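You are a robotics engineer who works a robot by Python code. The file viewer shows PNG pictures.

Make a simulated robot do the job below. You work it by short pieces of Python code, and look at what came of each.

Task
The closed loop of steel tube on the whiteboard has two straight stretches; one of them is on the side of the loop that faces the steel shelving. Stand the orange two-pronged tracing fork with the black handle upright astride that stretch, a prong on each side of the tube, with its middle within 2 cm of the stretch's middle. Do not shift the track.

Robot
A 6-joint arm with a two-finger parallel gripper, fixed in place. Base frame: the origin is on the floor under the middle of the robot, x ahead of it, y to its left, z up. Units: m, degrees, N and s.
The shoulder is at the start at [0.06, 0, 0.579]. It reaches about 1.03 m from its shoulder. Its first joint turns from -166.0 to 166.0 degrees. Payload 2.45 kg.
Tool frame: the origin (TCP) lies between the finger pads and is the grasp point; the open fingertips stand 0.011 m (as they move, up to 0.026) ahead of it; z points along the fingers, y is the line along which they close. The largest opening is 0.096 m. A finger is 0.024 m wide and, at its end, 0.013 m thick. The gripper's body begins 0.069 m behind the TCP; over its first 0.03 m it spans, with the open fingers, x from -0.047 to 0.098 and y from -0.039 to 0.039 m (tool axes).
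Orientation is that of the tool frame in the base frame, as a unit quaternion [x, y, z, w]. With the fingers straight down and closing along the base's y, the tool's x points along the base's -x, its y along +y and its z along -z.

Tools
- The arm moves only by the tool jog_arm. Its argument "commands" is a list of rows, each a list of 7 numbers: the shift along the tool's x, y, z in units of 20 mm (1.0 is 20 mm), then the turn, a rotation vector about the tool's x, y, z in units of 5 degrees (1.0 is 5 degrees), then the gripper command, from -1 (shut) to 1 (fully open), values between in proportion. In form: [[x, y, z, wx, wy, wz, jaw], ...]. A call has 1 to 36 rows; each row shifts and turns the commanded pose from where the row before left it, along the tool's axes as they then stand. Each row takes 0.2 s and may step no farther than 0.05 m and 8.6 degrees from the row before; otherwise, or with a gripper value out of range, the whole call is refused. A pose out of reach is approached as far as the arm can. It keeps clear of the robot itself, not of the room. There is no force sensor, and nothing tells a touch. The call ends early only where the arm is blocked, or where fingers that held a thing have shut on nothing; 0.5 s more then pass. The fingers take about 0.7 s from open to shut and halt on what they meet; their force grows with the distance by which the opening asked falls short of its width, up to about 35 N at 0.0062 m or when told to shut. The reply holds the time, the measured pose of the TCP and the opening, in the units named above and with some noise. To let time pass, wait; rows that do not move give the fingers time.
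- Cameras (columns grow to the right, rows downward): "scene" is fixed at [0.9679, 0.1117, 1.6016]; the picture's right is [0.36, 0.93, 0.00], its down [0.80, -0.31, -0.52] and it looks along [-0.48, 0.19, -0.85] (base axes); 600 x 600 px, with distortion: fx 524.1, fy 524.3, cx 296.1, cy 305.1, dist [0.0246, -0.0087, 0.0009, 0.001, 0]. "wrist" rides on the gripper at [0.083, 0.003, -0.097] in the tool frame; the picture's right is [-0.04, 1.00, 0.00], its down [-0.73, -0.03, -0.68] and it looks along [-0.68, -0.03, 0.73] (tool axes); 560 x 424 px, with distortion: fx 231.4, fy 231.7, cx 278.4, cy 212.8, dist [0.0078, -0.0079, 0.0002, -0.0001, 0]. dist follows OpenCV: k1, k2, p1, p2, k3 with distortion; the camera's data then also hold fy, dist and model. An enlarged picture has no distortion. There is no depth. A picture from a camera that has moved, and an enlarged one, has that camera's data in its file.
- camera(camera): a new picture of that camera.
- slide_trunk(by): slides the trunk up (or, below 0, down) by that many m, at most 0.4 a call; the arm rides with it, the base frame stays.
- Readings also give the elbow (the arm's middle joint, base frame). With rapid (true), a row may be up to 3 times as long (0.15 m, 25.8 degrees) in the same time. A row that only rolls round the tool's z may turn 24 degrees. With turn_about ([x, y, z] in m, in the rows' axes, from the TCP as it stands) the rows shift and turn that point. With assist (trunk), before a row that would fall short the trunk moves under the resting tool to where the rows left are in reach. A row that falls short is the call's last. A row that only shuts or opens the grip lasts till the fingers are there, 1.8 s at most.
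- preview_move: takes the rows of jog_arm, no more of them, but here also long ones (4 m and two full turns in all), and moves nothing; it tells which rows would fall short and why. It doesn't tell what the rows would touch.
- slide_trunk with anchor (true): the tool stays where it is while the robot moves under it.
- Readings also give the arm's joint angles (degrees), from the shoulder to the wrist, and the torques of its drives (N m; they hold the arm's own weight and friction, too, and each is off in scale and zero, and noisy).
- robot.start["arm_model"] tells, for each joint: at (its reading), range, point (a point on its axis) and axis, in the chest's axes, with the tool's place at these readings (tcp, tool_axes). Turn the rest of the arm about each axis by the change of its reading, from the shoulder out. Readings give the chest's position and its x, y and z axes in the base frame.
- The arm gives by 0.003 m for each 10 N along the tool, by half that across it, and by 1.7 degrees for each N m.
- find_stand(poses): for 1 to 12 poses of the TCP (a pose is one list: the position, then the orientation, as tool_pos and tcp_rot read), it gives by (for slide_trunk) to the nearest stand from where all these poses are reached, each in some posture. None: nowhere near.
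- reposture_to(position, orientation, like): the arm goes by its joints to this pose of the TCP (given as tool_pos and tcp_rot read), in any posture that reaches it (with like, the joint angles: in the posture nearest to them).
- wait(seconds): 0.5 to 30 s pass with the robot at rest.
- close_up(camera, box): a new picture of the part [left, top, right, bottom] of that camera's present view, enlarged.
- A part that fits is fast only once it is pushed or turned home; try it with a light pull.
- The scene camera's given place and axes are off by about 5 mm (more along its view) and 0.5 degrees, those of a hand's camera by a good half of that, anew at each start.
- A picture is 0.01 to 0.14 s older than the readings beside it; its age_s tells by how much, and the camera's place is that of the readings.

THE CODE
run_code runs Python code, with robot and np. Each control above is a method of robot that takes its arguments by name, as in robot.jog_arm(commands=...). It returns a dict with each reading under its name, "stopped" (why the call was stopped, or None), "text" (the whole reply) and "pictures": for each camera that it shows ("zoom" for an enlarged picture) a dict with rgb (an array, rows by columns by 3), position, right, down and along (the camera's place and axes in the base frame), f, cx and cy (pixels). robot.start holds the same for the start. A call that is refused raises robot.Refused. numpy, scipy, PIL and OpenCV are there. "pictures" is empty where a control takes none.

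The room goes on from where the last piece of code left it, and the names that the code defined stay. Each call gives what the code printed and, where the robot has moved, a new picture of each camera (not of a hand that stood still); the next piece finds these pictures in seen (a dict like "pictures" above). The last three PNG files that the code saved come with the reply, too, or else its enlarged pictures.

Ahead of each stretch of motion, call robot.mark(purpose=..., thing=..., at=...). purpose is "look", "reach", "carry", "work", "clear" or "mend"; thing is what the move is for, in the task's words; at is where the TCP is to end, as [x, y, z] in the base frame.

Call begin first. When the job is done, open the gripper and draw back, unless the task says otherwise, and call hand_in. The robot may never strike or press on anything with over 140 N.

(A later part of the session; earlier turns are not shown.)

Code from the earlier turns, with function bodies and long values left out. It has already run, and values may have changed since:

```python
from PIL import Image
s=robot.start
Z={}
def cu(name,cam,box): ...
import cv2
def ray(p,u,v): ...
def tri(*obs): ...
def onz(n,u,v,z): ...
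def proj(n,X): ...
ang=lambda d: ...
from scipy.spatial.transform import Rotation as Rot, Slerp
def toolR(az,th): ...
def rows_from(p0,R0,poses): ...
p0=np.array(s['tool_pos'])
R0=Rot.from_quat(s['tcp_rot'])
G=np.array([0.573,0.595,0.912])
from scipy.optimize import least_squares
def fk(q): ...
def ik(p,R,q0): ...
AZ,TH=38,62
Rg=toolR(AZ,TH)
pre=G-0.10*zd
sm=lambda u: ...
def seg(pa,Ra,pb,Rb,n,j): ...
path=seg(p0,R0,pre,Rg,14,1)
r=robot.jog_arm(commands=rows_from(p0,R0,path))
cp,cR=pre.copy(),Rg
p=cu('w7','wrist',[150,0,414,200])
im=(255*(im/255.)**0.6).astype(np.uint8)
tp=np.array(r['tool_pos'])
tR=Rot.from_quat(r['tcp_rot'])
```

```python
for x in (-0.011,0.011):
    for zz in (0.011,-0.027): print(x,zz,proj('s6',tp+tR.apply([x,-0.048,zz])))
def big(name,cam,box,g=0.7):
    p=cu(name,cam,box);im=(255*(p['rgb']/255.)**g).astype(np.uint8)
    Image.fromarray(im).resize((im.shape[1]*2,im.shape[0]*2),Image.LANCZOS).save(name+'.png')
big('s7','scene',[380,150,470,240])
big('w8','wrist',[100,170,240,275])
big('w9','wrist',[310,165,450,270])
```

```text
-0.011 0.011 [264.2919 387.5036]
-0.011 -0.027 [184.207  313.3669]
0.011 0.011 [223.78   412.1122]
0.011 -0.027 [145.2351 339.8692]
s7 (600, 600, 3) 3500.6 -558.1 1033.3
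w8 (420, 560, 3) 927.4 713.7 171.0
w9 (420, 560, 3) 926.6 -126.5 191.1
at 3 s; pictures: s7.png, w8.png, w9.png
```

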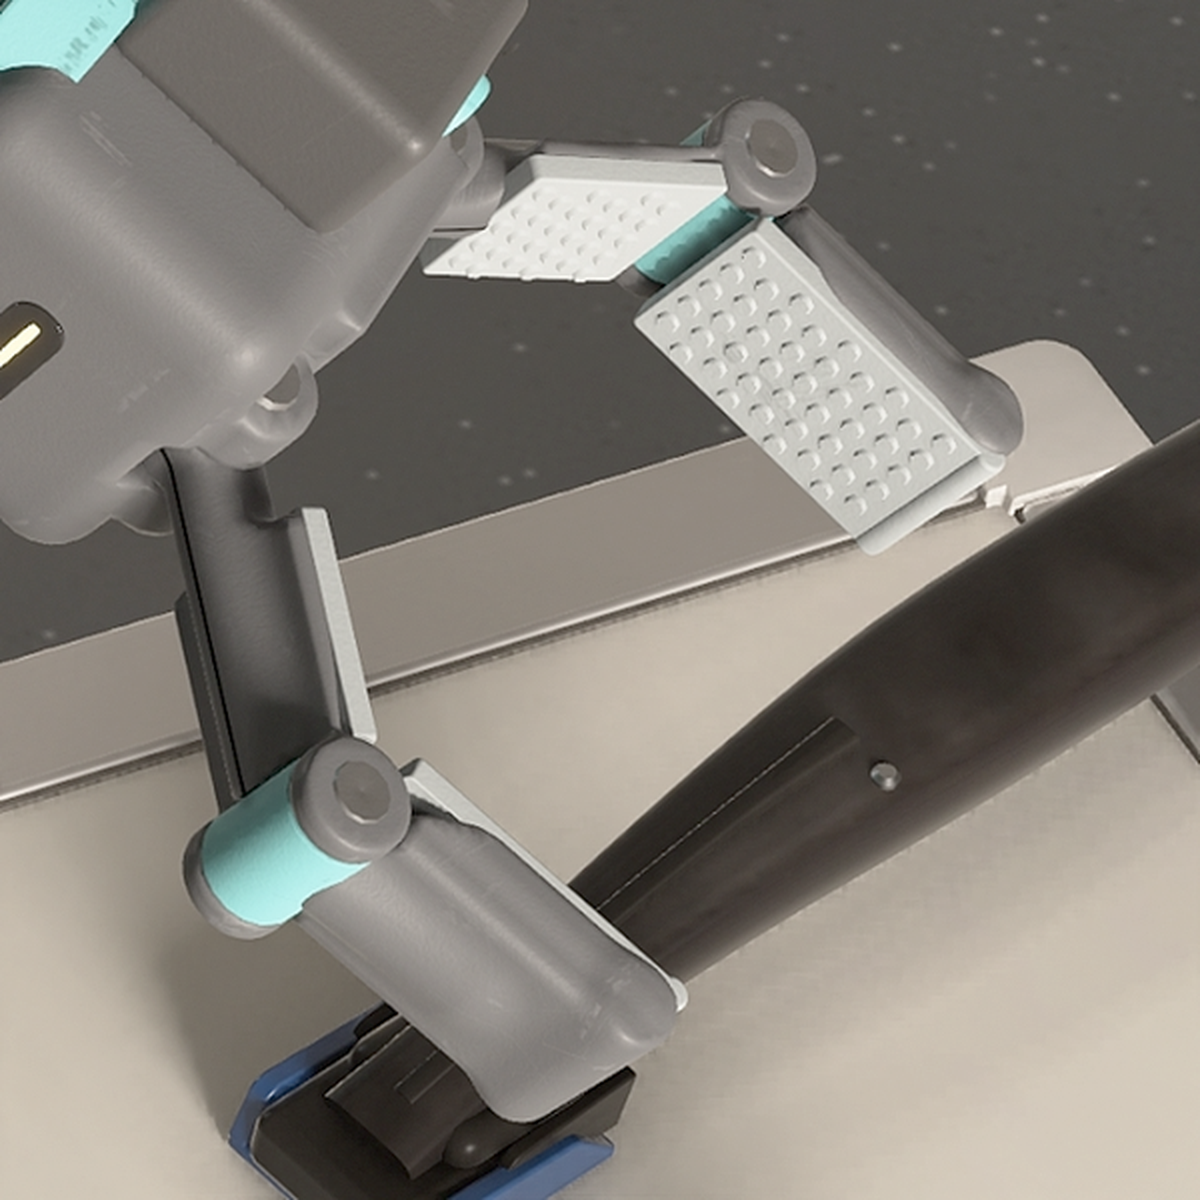

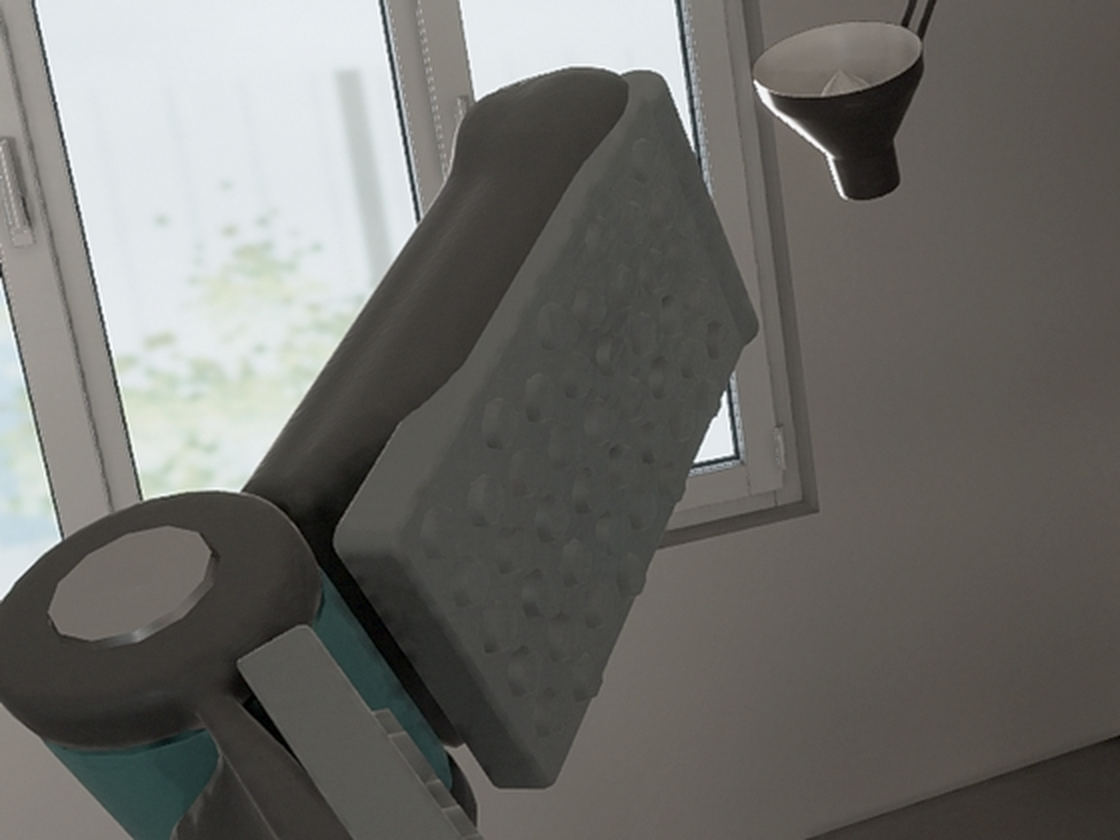

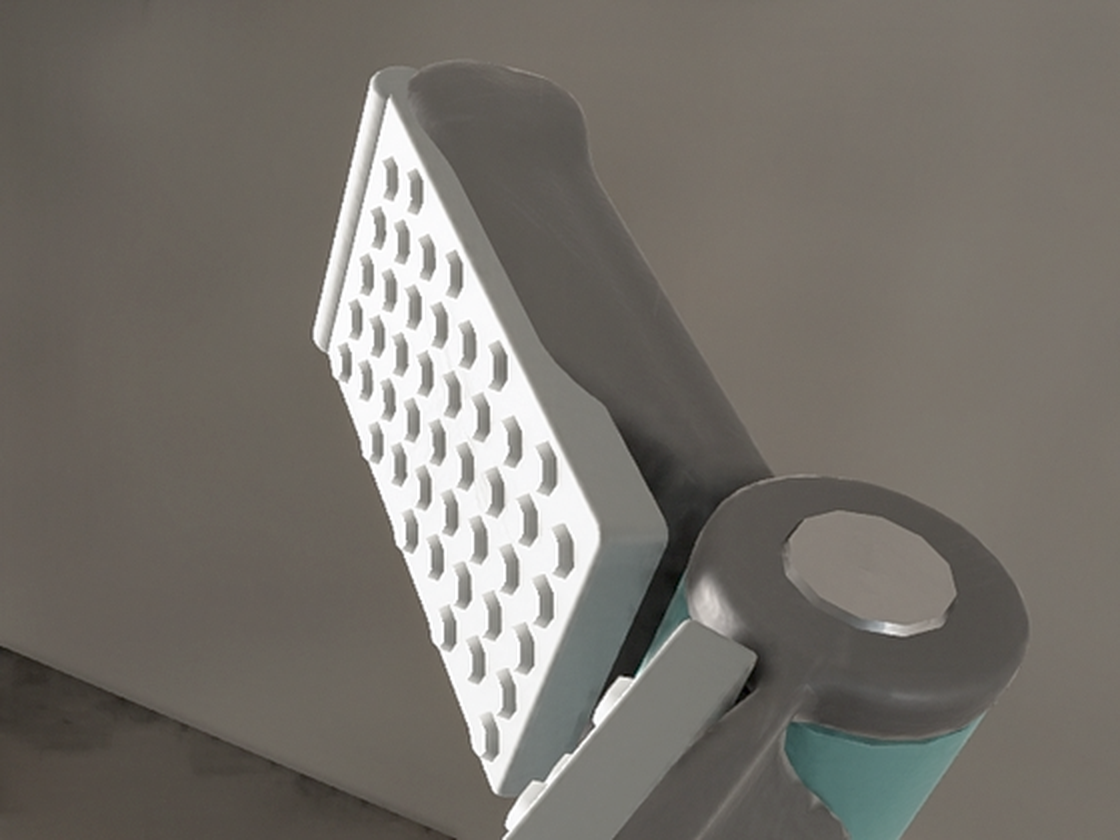

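```python
# tool pose per wrist picture, from the camera's data
w0=s['pictures']['wrist']
def camR(p): return Rot.from_matrix(np.c_[p['right'],p['down'],p['along']])
offs=[R0.inv().apply(w0['position']-p0),tR.inv().apply(Z['w8']['position']-tp)];print(offs)
camoff=np.mean(offs,0);camrel=Rot.concatenate([R0.inv()*camR(w0),tR.inv()*camR(Z['w8'])]).mean()
def toolpose(n):
    R=camR(Z[n])*camrel.inv();return Z[n]['position']-R.apply(camoff),R
def isw(n): return n[0]=='w'
def cam(n,E):
    p=Z[n];e=E[6:12] if isw(n) else E[:6];R=camR(p)
    return p['position']+R.apply(e[:3]),R*Rot.from_rotvec(e[3:])
def pj(n,X,E):
    o,R=cam(n,E);d=R.inv().apply(X-o);p=Z[n];return np.array([p['cx']+p['f']*d[0]/d[2],p['cy']+p['f']*d[1]/d[2]])
pts=[[('s3',305,62),('w3',326,65)],[('s3',443,541),('w3',317,371)],[('s3',373,236),('w3',309,327)],[('s1',70,328),('w4',270,179)],[('s1',433,61),('w3',96,368)],
[('w7',556/2,795/2),('fork',404,98),('w5',264,376)],[('w7',409/2,85/2),('f2',625/2,761/2)],[('w7',557/2,126/2),('f2',478/2,339/2)],[('w7',418/2,224/2),('f2',687/2,649/2)],
[('s5',231,218),('w6',201,289)],[('s5',260,141),('w6',390,118)],[('s4',320,59),('w7',254/2,48/2)]]
tpA,tRA=toolpose('w8')
feat=[('w9',0,1,1,376,76),('w9',0,-1,1,314,338),('w9',1,1,1,601,535),('w9',1,-1,1,498,795),('w8',0,1,-1,660,76),('w8',0,-1,-1,758,330),('w8',1,1,-1,398,553),('w8',1,-1,-1,552,786),
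('s7',1,-1,1,756,229),('s7',1,1,1,635,321),('s7',0,-1,1,990,472),('s7',0,1,1,870,554),('s7',1,-1,-1,418,759),('s7',0,-1,-1,686,990),
('s7',2,-1,1,772,146),('s7',2,-1,-1,361,791),('w9',2,1,1,870,568),('w8',2,1,-1,132,583)]
F0=np.array([[0.011,0.048,0.0105],[0.011,0.0485,-0.028],[0.013,0.056,-0.033]]);Fs=np.array([[.001,.0005,.001],[.001,.0007,.005],[.003,.005,.005]])
flat=[('s1',73,153),('s1',433,61),('s1',531,433),('s1',126,550)]
def res(x):
    E=x[:12];F=x[12:21].reshape(3,3);X=x[21:].reshape(-1,3)
    o=[E/np.r_[.005,.005,.008,[.0087]*3,[.003]*3,[.005]*3],((F-F0)/Fs).ravel()]
    for ob,Xi in zip(pts,X):
        for n,u,v in ob:
            d=np.linalg.norm(Xi-Z[n]['position']);o.append((pj(n,Xi,E)-[u,v])/np.hypot(1.5,0.0005*Z[n]['f']/d))
    for n,k,sx,sy,u,v in feat:
        Xi=tpA+tRA.apply(F[k]*[sx,sy,1]);d=np.linalg.norm(Xi-Z[n]['position'])
        o.append((pj(n,Xi,E)-[u/2,v/2])/np.hypot(1.5,0.0004*Z[n]['f']/d))
    zs=X[[0,1,4,11],2];o.append((zs-zs.mean())/0.0003)
    return np.concatenate(o)
x0=np.r_[np.zeros(12),F0.ravel(),np.concatenate([tri(*ob)[0] for ob in pts])]
sol=least_squares(res,x0,x_scale=0.001);E=sol.x[:12]
print(sol.cost,E[:3],np.degrees(E[3:6]),E[6:9],np.degrees(E[9:]));print(sol.x[12:21].reshape(3,3));print(sol.x[21:].reshape(-1,3));print(sol.fun.round(1))
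def onzc(n,u,v,z):
    o,R=cam(n,E);p=Z[n];d=R.apply([(u-p['cx'])/p['f'],(v-p['cy'])/p['f'],1]);return o+d*(z-o[2])/d[2]
X=sol.x[21:].reshape(-1,3);zt=X[[0,1,4,11],2].mean();zb=zt-0.008
Cn=np.array([onzc(*f,zt) for f in flat]);print(Cn,Cn.mean(0),ang(Cn[1]-Cn[0]),ang(Cn[2]-Cn[3]),np.linalg.norm(Cn[1]-Cn[0]),np.linalg.norm(Cn[1]-Cn[2]))
P={n:onzc('f2',u/2,v/2,zb) for n,(u,v) in dict(A=(308,672),B=(335,716),C=(475,667),D=(529,1013),E=(564,1062),F=(692,1018)).items()}
print((P['A']+P['F'])/2,(P['C']+P['D'])/2,ang(P['E']-P['A']))
```

```text
[array([ 0.082 ,  0.0036, -0.097 ]), array([ 0.0814,  0.0033, -0.0964])]
12.995914254663921 [ 0.0026 -0.0002  0.0011] [0.0992 0.3703 0.3794] [ 0.0046 -0.0019 -0.0022] [-0.0896  0.0051 -0.1078]
[[ 0.0118  0.0483  0.0105]
 [ 0.0114  0.0497 -0.0319]
 [ 0.0133  0.061  -0.036 ]]
[[ 0.4639  0.3263  0.7695]
 [ 0.662   0.2973  0.7695]
 [ 0.5629  0.3113  0.808 ]
 [ 0.7332 -0.0148  0.8084]
 [ 0.6554  0.2011  0.7695]
 [ 0.5764  0.6035  0.9633]
 [ 0.5999  0.5886  0.8207]
 [ 0.5528  0.5891  0.8451]
 [ 0.6004  0.589   0.8449]
 [ 0.4126  0.6618  0.7999]
 [ 0.341   0.7336  0.763 ]
 [ 0.7006  0.6001  0.7695]]
[ 0.5 -0.   0.1  0.2  0.7  0.8  1.5 -0.6 -0.7 -0.3  0.  -0.4  0.8  0.7
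  0.   0.4  1.7 -0.8  0.1  1.  -0.6  0.   0.1 -0.  -0.1  0.  -0.1 -0.1
  0.2 -0.2  0.   0.2  0.1 -0.6 -0.1  0.5  0.1 -0.1 -0.1  0.1  0.1  0.4
 -0.6  0.  -0.2 -0.3  0.3  0.   0.  -0.   0.   0.1  0.1 -0.1  0.1 -0.3
 -0.2  0.2 -0.2  0.1 -0.1 -0.1 -0.   0.8 -1.  -0.7 -0.3 -0.1  0.2  0.2
 -0.1 -0.2  0.2  0.4 -0.6  0.1  0.6 -0.  -0.1  0.4  0.5 -0.1 -0.4 -0.1
 -1.1 -0.3  0.3 -1.5  1.2 -0.3  0.2  0.4 -0.5 -0.7  0.1  0.7 -0.2  0.5
 -0.6 -0.2  0.4  1.1  0.1  0.3  0.2 -0.2  0.4  0.1 -0.1 -0.1  0.1]
[[ 0.6331  0.0024  0.7695]
 [ 0.6555  0.2012  0.7695]
 [ 0.8548  0.1786  0.7695]
 [ 0.8319 -0.0201  0.7695]] [0.7438 0.0905 0.7695] 83.58725044785768 83.44038185496026 0.20005619888505288 0.20057080737230584
[0.5768 0.603  0.7615] [0.5763 0.6039 0.7615] -0.02198841730900494
at 3 s; pictures: none, as the robot has not moved
```

```python
G=np.array([0.5765,0.6035,0.910]);TC=np.array([0.7438,0.0905])
path=seg(cp,cR,G,Rg,6,1)
path=[(p,R,j) for (p,R,_),j in zip(path,[1,0.85,0.65,0.45,0.25,0.1])]+[(G,Rg,-0.2),(G,Rg,-1)]
robot.mark(purpose='reach',thing='orange tracing fork',at=G.tolist())
r=robot.jog_arm(commands=rows_from(cp,cR,path));print(r['text']);cp=G.copy()
big('s8','scene',[410,180,540,310],1)
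```

```text
t: 5.6
tool_pos: [0.5769, 0.6034, 0.9075]
tcp_rot: [-0.278, 0.811, 0.168, 0.487]
gripper_width: 0.0257
joint angles: [-53.1, 27.3, 0.0, 56.5, -22.4, 37.3, 25.6]
joint torques: [-0.28, -29.87, -0.16, -14.45, -0.5, -1.46, 0.13]
elbow: [0.1954, 0.1793, 0.9299]
joints allow a turn about the tool's z of: [140.0, -190.0]
trunk travel left (down, up): [-0.114, 0.036]
chest position: [0.0001, 0.0009, 0.5778]
chest axes: [[1.0, 0.0, 0.0], [0.0, 1.0, -0.0003], [0.0, 0.0003, 1.0]]
s8 (600, 600, 3) 2426.0 -523.9 577.5
at 6 s; pictures: scene, wrist, s8.png
```

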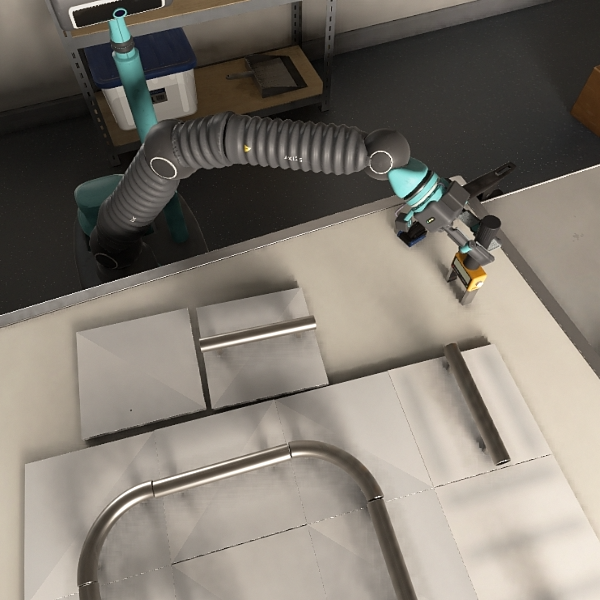

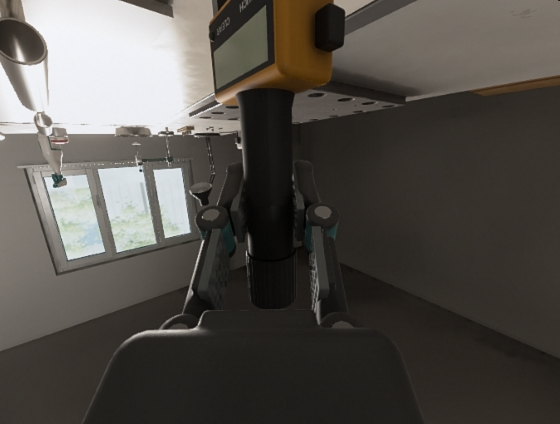

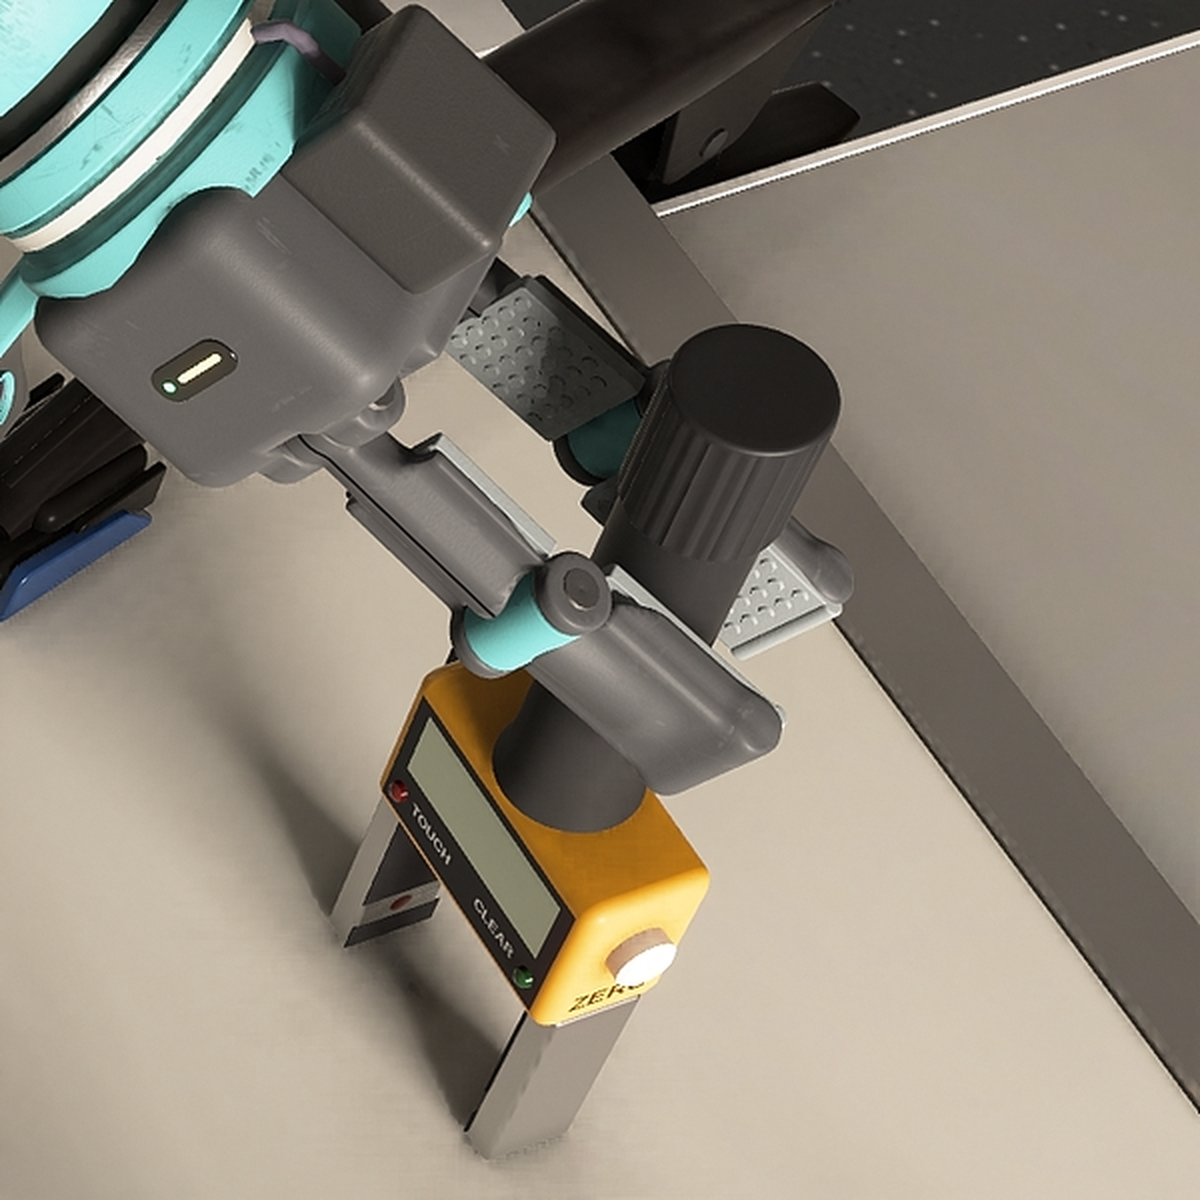

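```python
for n in P: print(n,2*pj('s8',P[n],E))
print('top',2*pj('s8',X[5],E))
wg=robot.camera(camera='wrist')['pictures']['wrist'];Z['wg']=wg
gp,gR=toolpose('wg');print(gp)
dyaw=-6.6
Rt=toolR(AZ+dyaw,TH);H=np.r_[TC,0.988]
# one smooth arc: up, across, and down to the hover
ctrl=np.array([G,G+[0,0,0.085],G+[0,-0.01,0.13],H+[-0.03,0.09,0.03],H+[0,0,0.025],H])
from math import comb
us=np.linspace(0,1,400);B=np.array([sum(comb(5,i)*u**i*(1-u)**(5-i)*ctrl[i] for i in range(6)) for u in us])
sl_=np.r_[0,np.cumsum(np.linalg.norm(np.diff(B,axis=0),axis=1))]
n=22;path=[]
for k in range(1,n+1):
    d=sm(k/n)*sl_[-1];p=np.array([np.interp(d,sl_,B[:,i]) for i in range(3)])
    path.append((p,toolR(AZ+dyaw*(G[1]-p[1])/(G[1]-H[1]),TH),-1))
print(np.array([p for p,_,_ in path]))
rows=rows_from(cp,cR,path);pv=robot.preview_move(commands=rows)['text'];print(pv)
if 'every row is in reach' in pv:
    robot.mark(purpose='carry',thing='orange tracing fork',at=[*TC.tolist(),0.917])
    r=robot.jog_arm(commands=rows);print(r['text']);cp,cR=H.copy(),Rt
    big('s9','scene',[120,330,320,530],1)
```

```text
A [330.0227 921.1138]
B [346.6497 948.2096]
C [432.8636 918.0347]
D [ 466.1176 1131.1064]
E [ 487.6711 1161.2813]
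F [ 566.4953 1134.1855]
top [761.1755 380.8387]
[0.5766 0.602  0.9071]
[[0.5765 0.6035 0.9136]
 [0.5766 0.6032 0.924 ]
 [0.5771 0.6013 0.9403]
 [0.5794 0.5933 0.9604]
 [0.5851 0.575  0.9786]
 [0.5934 0.5486 0.9918]
 [0.6034 0.5174 1.001 ]
 [0.6146 0.4829 1.0074]
 [0.6265 0.4462 1.0117]
 [0.6389 0.4082 1.0146]
 [0.6516 0.3694 1.0163]
 [0.6644 0.3306 1.0169]
 [0.6769 0.2924 1.0167]
 [0.6891 0.2556 1.0159]
 [0.7006 0.2207 1.0144]
 [0.7113 0.1884 1.0123]
 [0.7209 0.1594 1.0097]
 [0.7292 0.1343 1.0065]
 [0.736  0.1138 1.0026]
 [0.741  0.0989 0.9977]
 [0.7435 0.0913 0.9915]
 [0.7438 0.0905 0.988 ]]
every row is in reach
t: 10.5
tool_pos: [0.7462, 0.0924, 0.9882]
tcp_rot: [-0.232, 0.826, 0.138, 0.496]
gripper_width: 0.0257
joint angles: [1.2, 15.8, 0.0, 61.6, 37.3, 51.4, -42.1]
joint torques: [0.01, -25.66, -0.22, -15.49, 1.16, -1.39, 0.09]
elbow: [0.2114, -0.0027, 0.9691]
joints allow a turn about the tool's z of: [210.0, -130.0]
trunk travel left (down, up): [-0.114, 0.036]
chest position: [0.0002, 0.0008, 0.5778]
chest axes: [[1.0, 0.0, -0.0002], [0.0, 1.0, -0.0001], [0.0002, 0.0001, 1.0]]
s9 (600, 600, 3) 1574.8 528.1 -73.2
at 10 s; pictures: scene, wrist, s9.png
```

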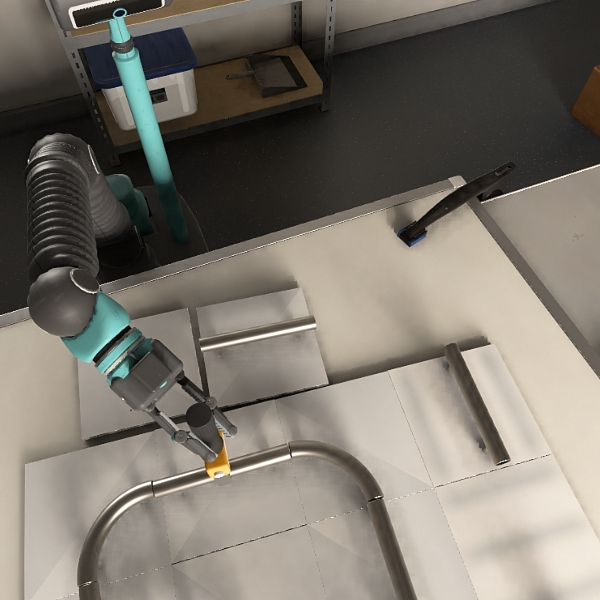

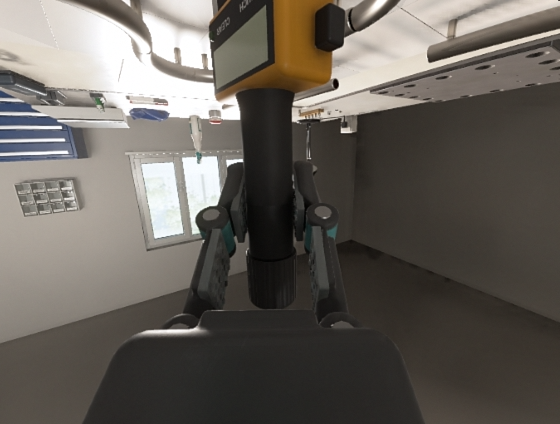

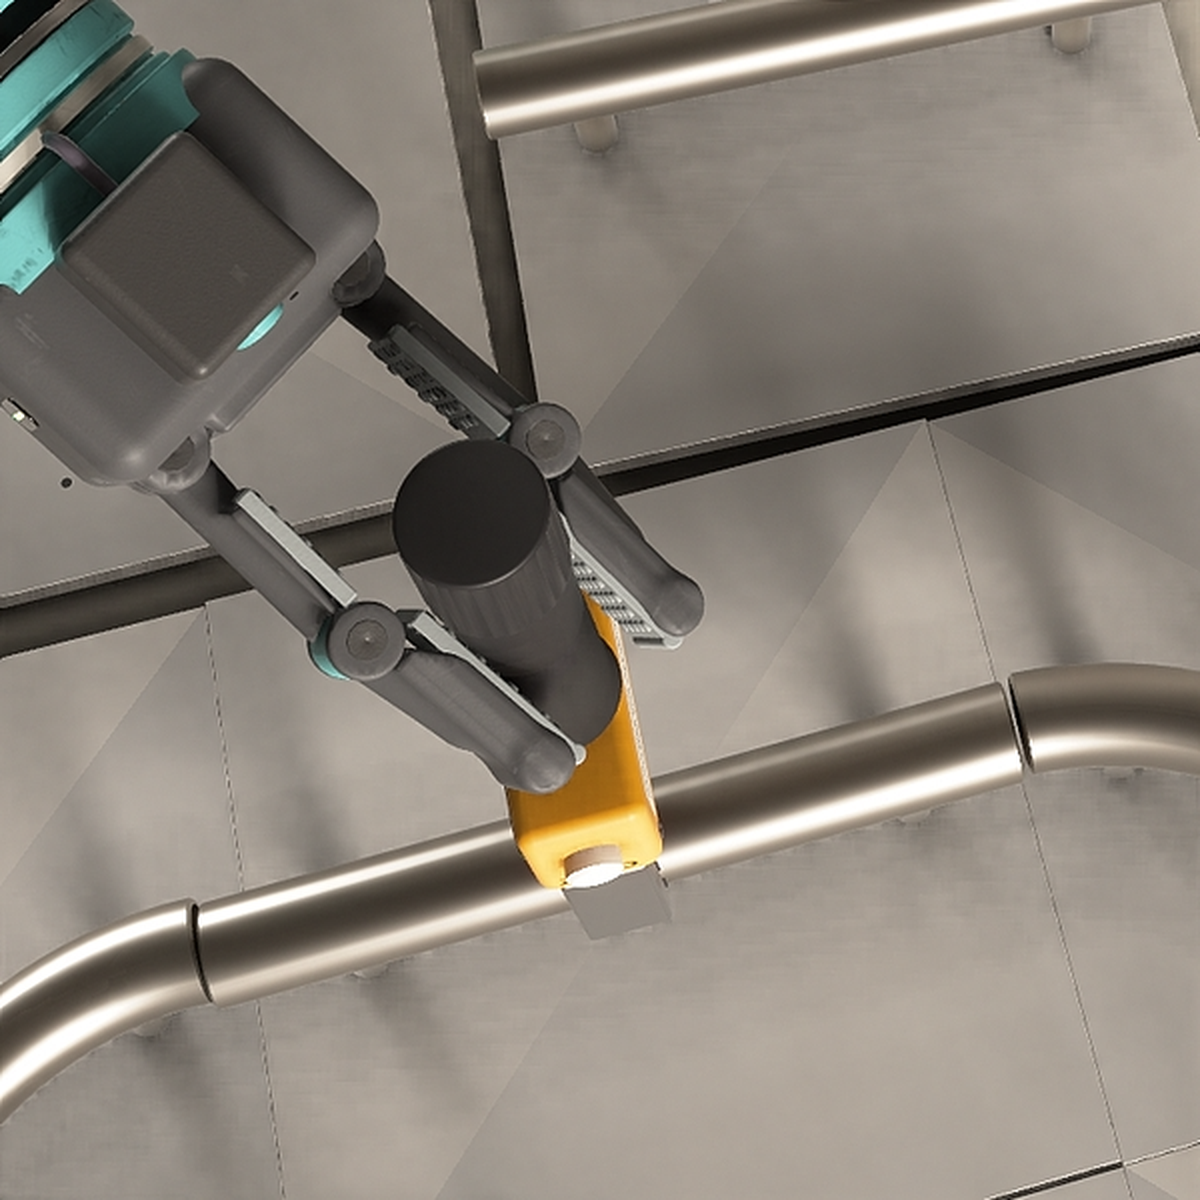

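```python
hp=[];hR=[]
for i in range(5):
    Z['wh']=robot.camera(camera='wrist')['pictures']['wrist'];a,b=toolpose('wh');hp.append(a);hR.append(b)
print(np.array(hp));hp=np.mean(hp,0);hR=Rot.concatenate(hR).mean()
gp2=(gp+np.array([0.5769,0.6034,0.9075]))/2
D=hR*gR.inv();print('turn',np.degrees(D.as_rotvec()))
mv=lambda Y:hp+D.apply(Y-gp2)
for nme,Y,uv in [('E',P['E'],(591,939)),('F',P['F'],(671,921)),('top',X[5],(472,512))]:
    Y2=mv(Y);print(nme,Y2,2*pj('s9',Y2,E),onzc('s9',uv[0]/2,uv[1]/2,Y2[2]))
print('foot centre',mv(np.r_[G[:2],zb]))
L=onzc('s9',201/2,951/2,0.808);R=onzc('s9',1018/2,725/2,0.808);print(L,R,(L+R)/2,ang(R-L))
big('w10','wrist',[0,0,300,225],0.8)
```

```text
[[0.7446 0.0908 0.9879]
 [0.7446 0.0908 0.9879]
 [0.7446 0.0908 0.9879]
 [0.7446 0.0908 0.9879]
 [0.7446 0.0908 0.9879]]
turn [-0.185  -0.052  -6.5085]
E [0.775  0.078  0.8421] [598.5483 941.3892] [0.7738 0.0765 0.8421]
F [0.7773 0.0961 0.8421] [675.8975 921.6234] [0.7768 0.0951 0.8421]
top [0.7443 0.0919 1.0439] [487.0551 504.2566] [0.7447 0.0889 1.0439]
foot centre [0.7446 0.0912 0.8421]
[ 0.7329 -0.0141  0.808 ] [0.7547 0.1905 0.808 ] [0.7438 0.0882 0.808 ] 83.91463450783176
w10 (420, 560, 3) 420.8 520.5 397.7
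at 10 s; pictures: w10.png
```

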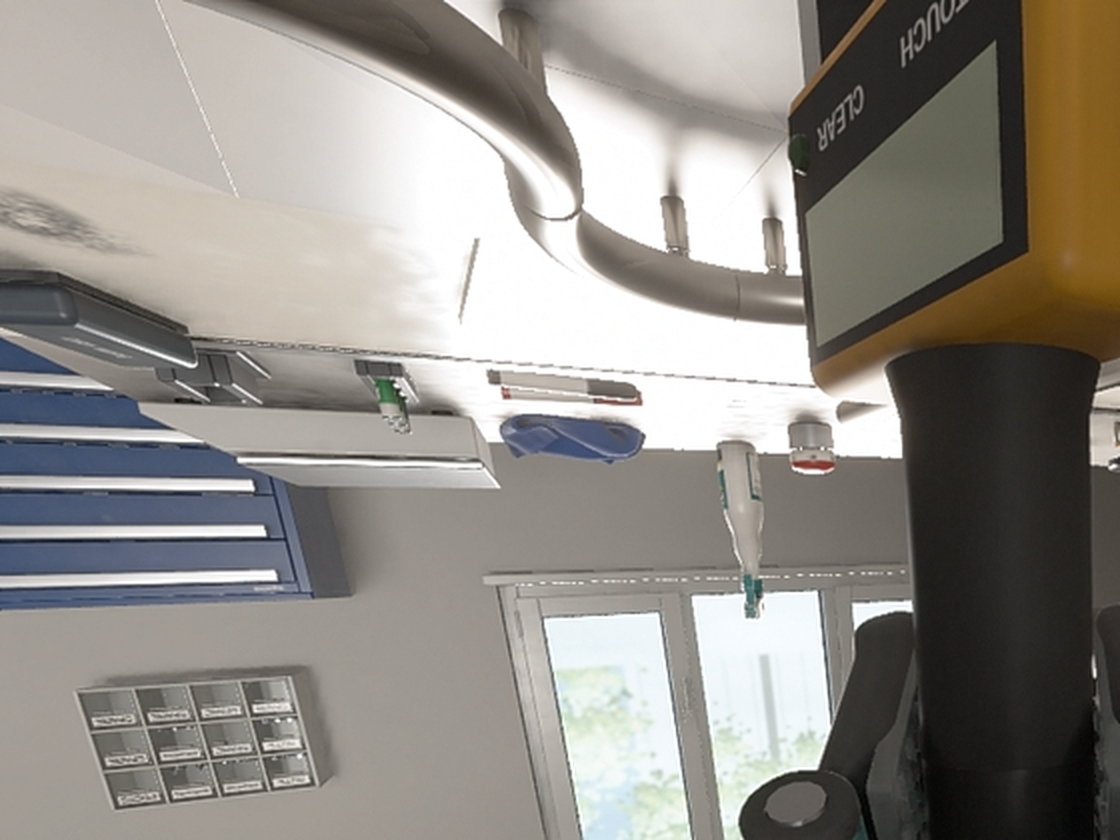

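```python
Tp=np.array([0.7436,0.0902,0.9155])
path=seg(cp,cR,Tp,Rt,8,-1)
robot.mark(purpose='carry',thing='orange tracing fork',at=Tp.tolist())
r=robot.jog_arm(commands=rows_from(cp,cR,path));print(r['text']);cp=Tp.copy()
big('s10','scene',[150,400,300,550],1)
Z['wh']=robot.camera(camera='wrist')['pictures']['wrist'];hp,hR=toolpose('wh');D=hR*gR.inv();print(hp,np.degrees(D.as_rotvec()),mv(np.r_[G[:2],zb]))
for nme in 'EF': print(nme,2*pj('s10',mv(P[nme]),E))
```

```text
t: 12.2
tool_pos: [0.7457, 0.0911, 0.9169]
tcp_rot: [-0.231, 0.825, 0.138, 0.498]
gripper_width: 0.0257
joint angles: [1.2, 13.2, 0.0, 75.8, 44.7, 42.4, -52.8]
joint torques: [-0.06, -19.16, -0.37, -11.95, 0.35, -0.46, 0.13]
elbow: [0.195, -0.0054, 0.9729]
joints allow a turn about the tool's z of: [220.0, -120.0]
trunk travel left (down, up): [-0.114, 0.036]
chest position: [-0.0, 0.0008, 0.5779]
chest axes: [[1.0, 0.0, 0.0003], [0.0, 1.0, -0.0001], [-0.0003, 0.0001, 1.0]]
s10 (600, 600, 3) 2100.3 584.3 -377.3
[0.7444 0.0899 0.9173] [-0.2059 -0.2982 -6.5136] [0.745  0.0901 0.7715]
E [598.8651 784.8346]
F [694.1649 760.1916]
at 12 s; pictures: scene, wrist, s10.png
```

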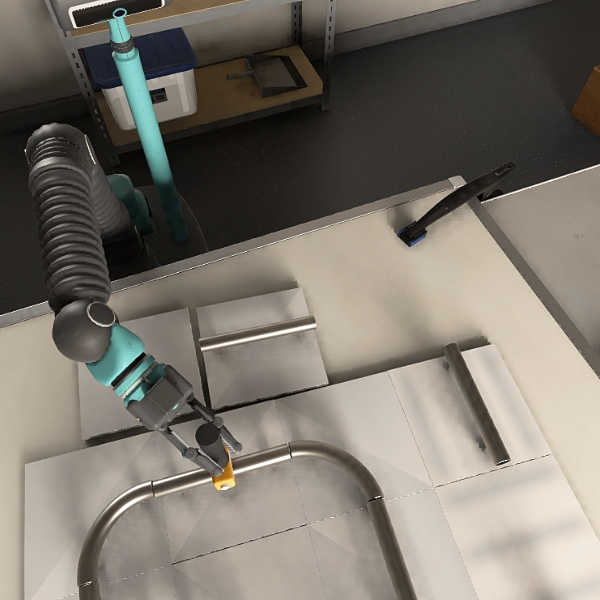

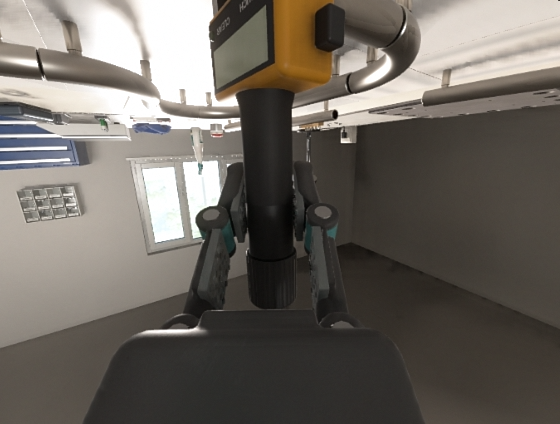

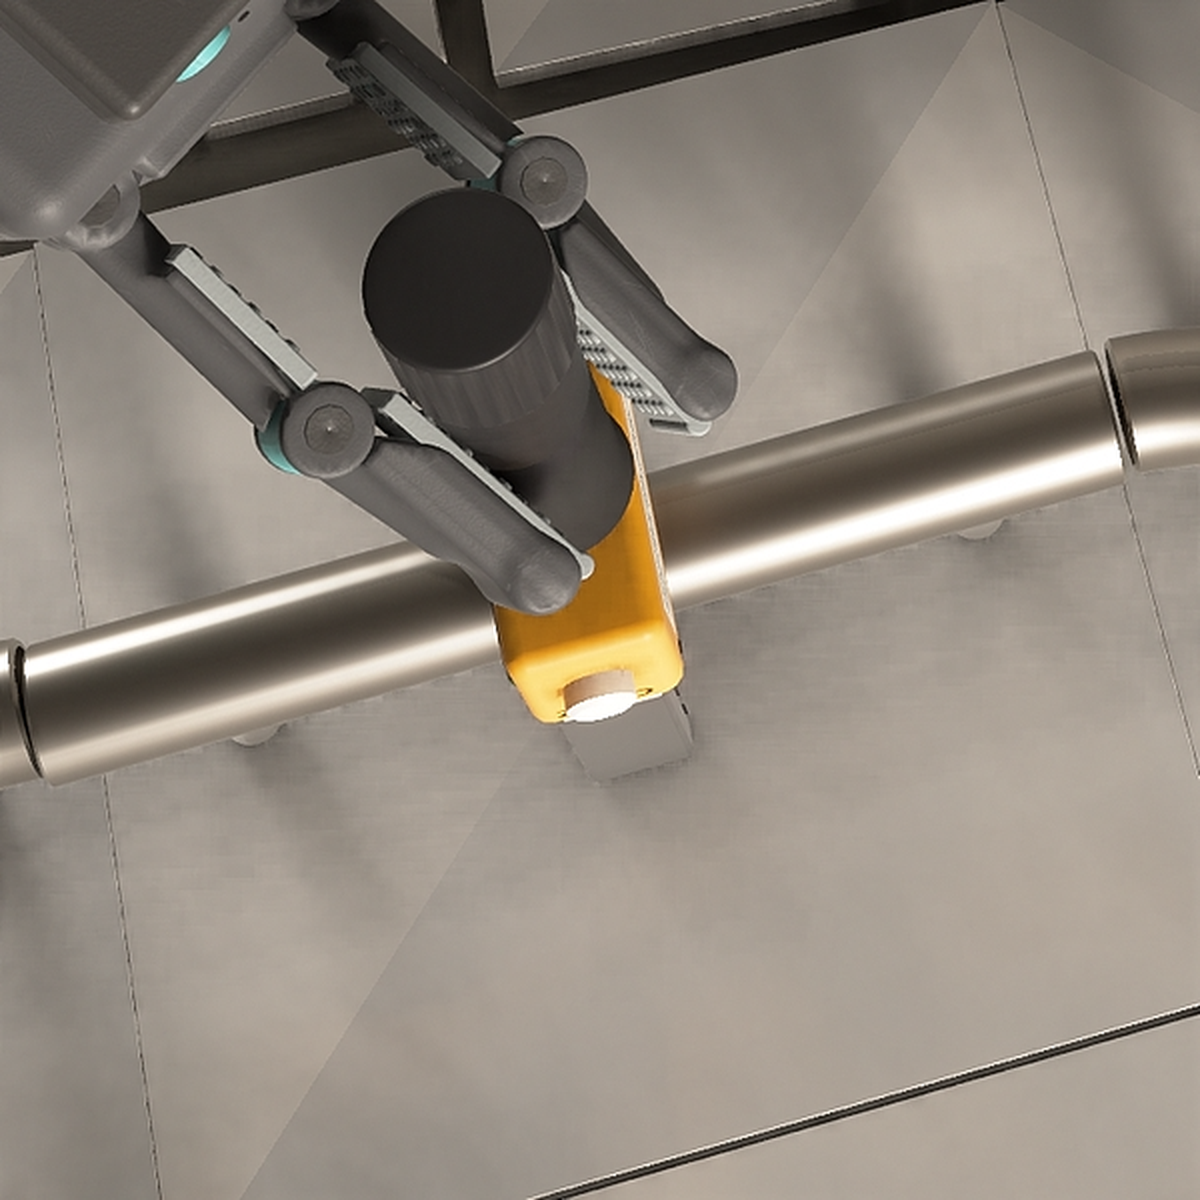

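```python
back=Tp-0.14*Rt.apply([0,0,1])
path=[(Tp,Rt,-0.35),(Tp,Rt,0.1)]+[(p,R,min(1,0.3+0.2*i)) for i,(p,R,_) in enumerate(seg(Tp,Rt,back,Rt,8,1))]
rows=rows_from(cp,cR,path);print(robot.preview_move(commands=rows)['text'])
robot.mark(purpose='clear',thing='orange tracing fork',at=back.tolist())
r=robot.jog_arm(commands=rows);print(r['text']);cp=back.copy()
big('s11','scene',[130,380,330,580],1)
big('w11','wrist',[150,0,414,200],0.8)
```

```text
every row is in reach
t: 15.8
tool_pos: [0.6394, 0.0266, 0.9808]
tcp_rot: [-0.23, 0.826, 0.14, 0.495]
gripper_width: 0.096
joint angles: [10.3, 0.5, 0.0, 81.8, 46.6, 53.7, -54.5]
joint torques: [0.08, -15.56, -0.04, -13.93, 1.06, -0.85, 0.12]
elbow: [0.1039, -0.0064, 0.9937]
joints allow a turn about the tool's z of: [220.0, -110.0]
trunk travel left (down, up): [-0.114, 0.036]
chest position: [0.0001, 0.0008, 0.5778]
chest axes: [[1.0, 0.0, 0.0], [0.0, 1.0, 0.0], [0.0, 0.0, 1.0]]
s11 (600, 600, 3) 1575.5 498.2 -222.3
w11 (420, 560, 3) 485.2 272.2 446.7
at 16 s; pictures: scene, wrist, s11.png, w11.png
```

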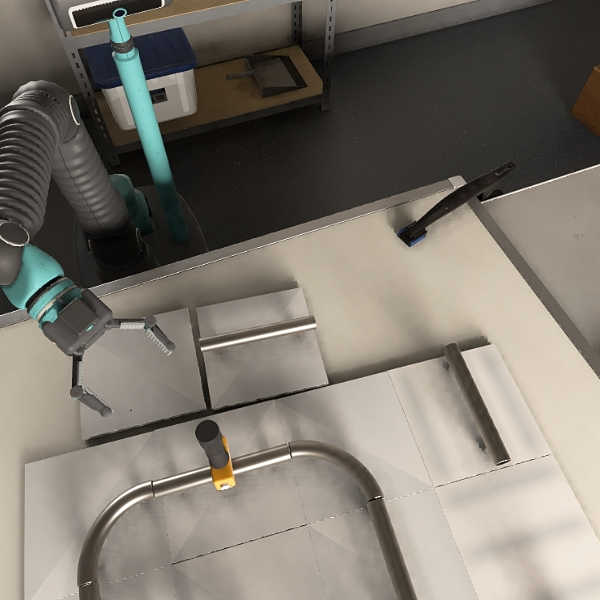

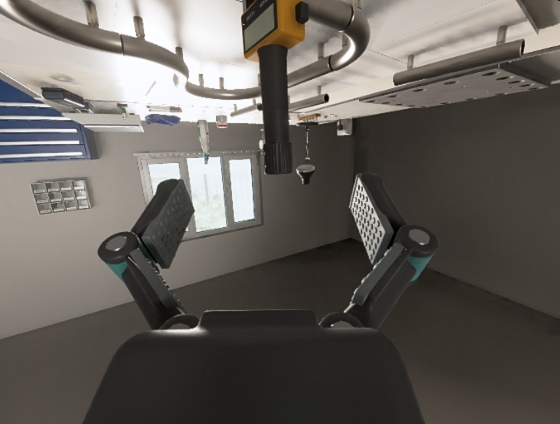

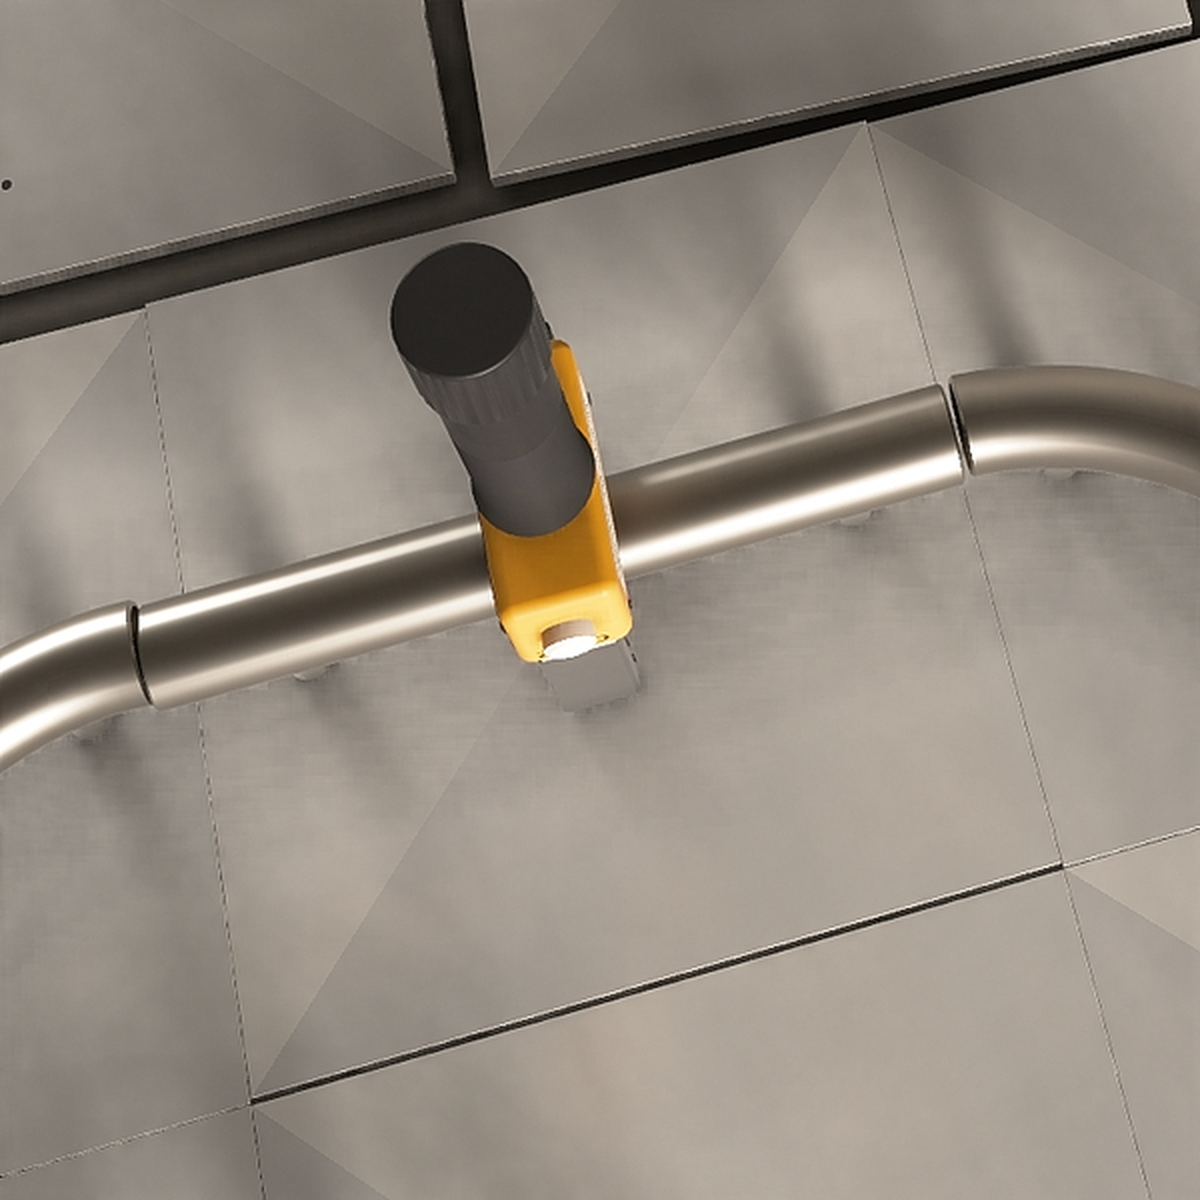

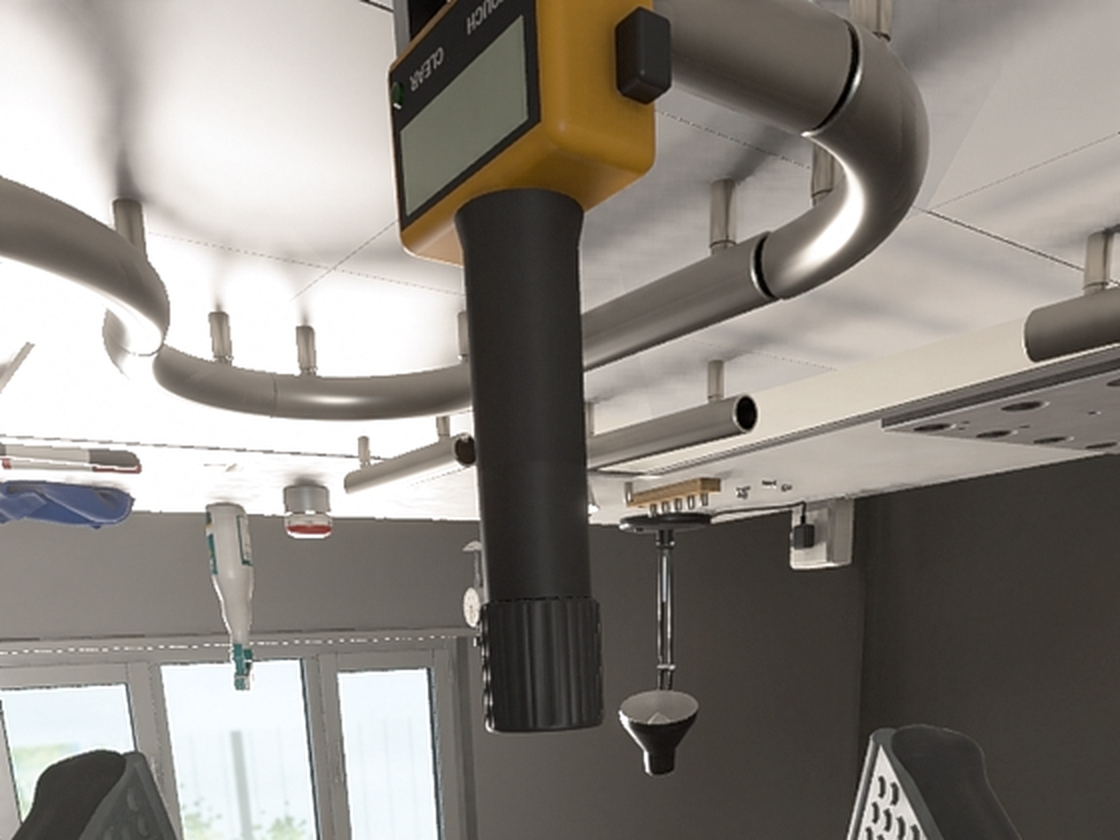

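```python
ob=[('s11',462/2,309/2),('w11',545/2,726/2)]
top=least_squares(lambda Y:np.concatenate([pj(n,Y,E)-[u,v] for n,u,v in ob]),[0.74,0.09,0.97]).x
e=onzc('s11',565/2,712/2,zt);f=onzc('s11',636/2,694/2,zt);u=(f-e)/np.linalg.norm(f-e)
foot=(e+f)/2-0.0316*np.array([u[1],-u[0],0])
print('top',top,'foot',foot,'target',TC,'heading',ang(u))
print('corners',[onzc('s11',a/2,b/2,zt)-c for (a,b),c in zip([(146,305),(866,122),(1063,866),(251,1101)],Cn)])
```

```text
top [0.7394 0.0901 0.974 ] foot [0.7448 0.089  0.7695] target [0.7438 0.0905] heading 82.25653780333334
corners [array([-0.0003,  0.0001,  0.    ]), array([0., 0., 0.]), array([0.0001, 0.0002, 0.    ]), array([ 0.0001, -0.0003,  0.    ])]
at 16 s; pictures: none, as the robot has not moved
```

```python
import time
def topc(n):
    g=cv2.GaussianBlur(Z[n]['rgb'].mean(2).astype(np.float32),(0,0),1.2);return g
for i in range(3):
    time.sleep(1)
    q=robot.close_up(camera='scene',box=[130,380,330,580]);Z['t%d'%i]=q['pictures']['zoom']
    a=topc('s11')[110:200,185:280];b=topc('t%d'%i)[90:220,165:300]
    m=cv2.matchTemplate(b,a,cv2.TM_CCOEFF_NORMED);print(np.array(cv2.minMaxLoc(m)[3])-20)
big('s12','scene',[170,408,270,508],0.8)
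big('w12','wrist',[210,0,340,98],0.7)
```

```text
[0 0]
[0 0]
[0 0]
s12 (600, 600, 3) 3149.7 756.6 -615.1
w12 (420, 560, 3) 990.9 294.5 910.2
at 16 s; pictures: s12.png, w12.png
```

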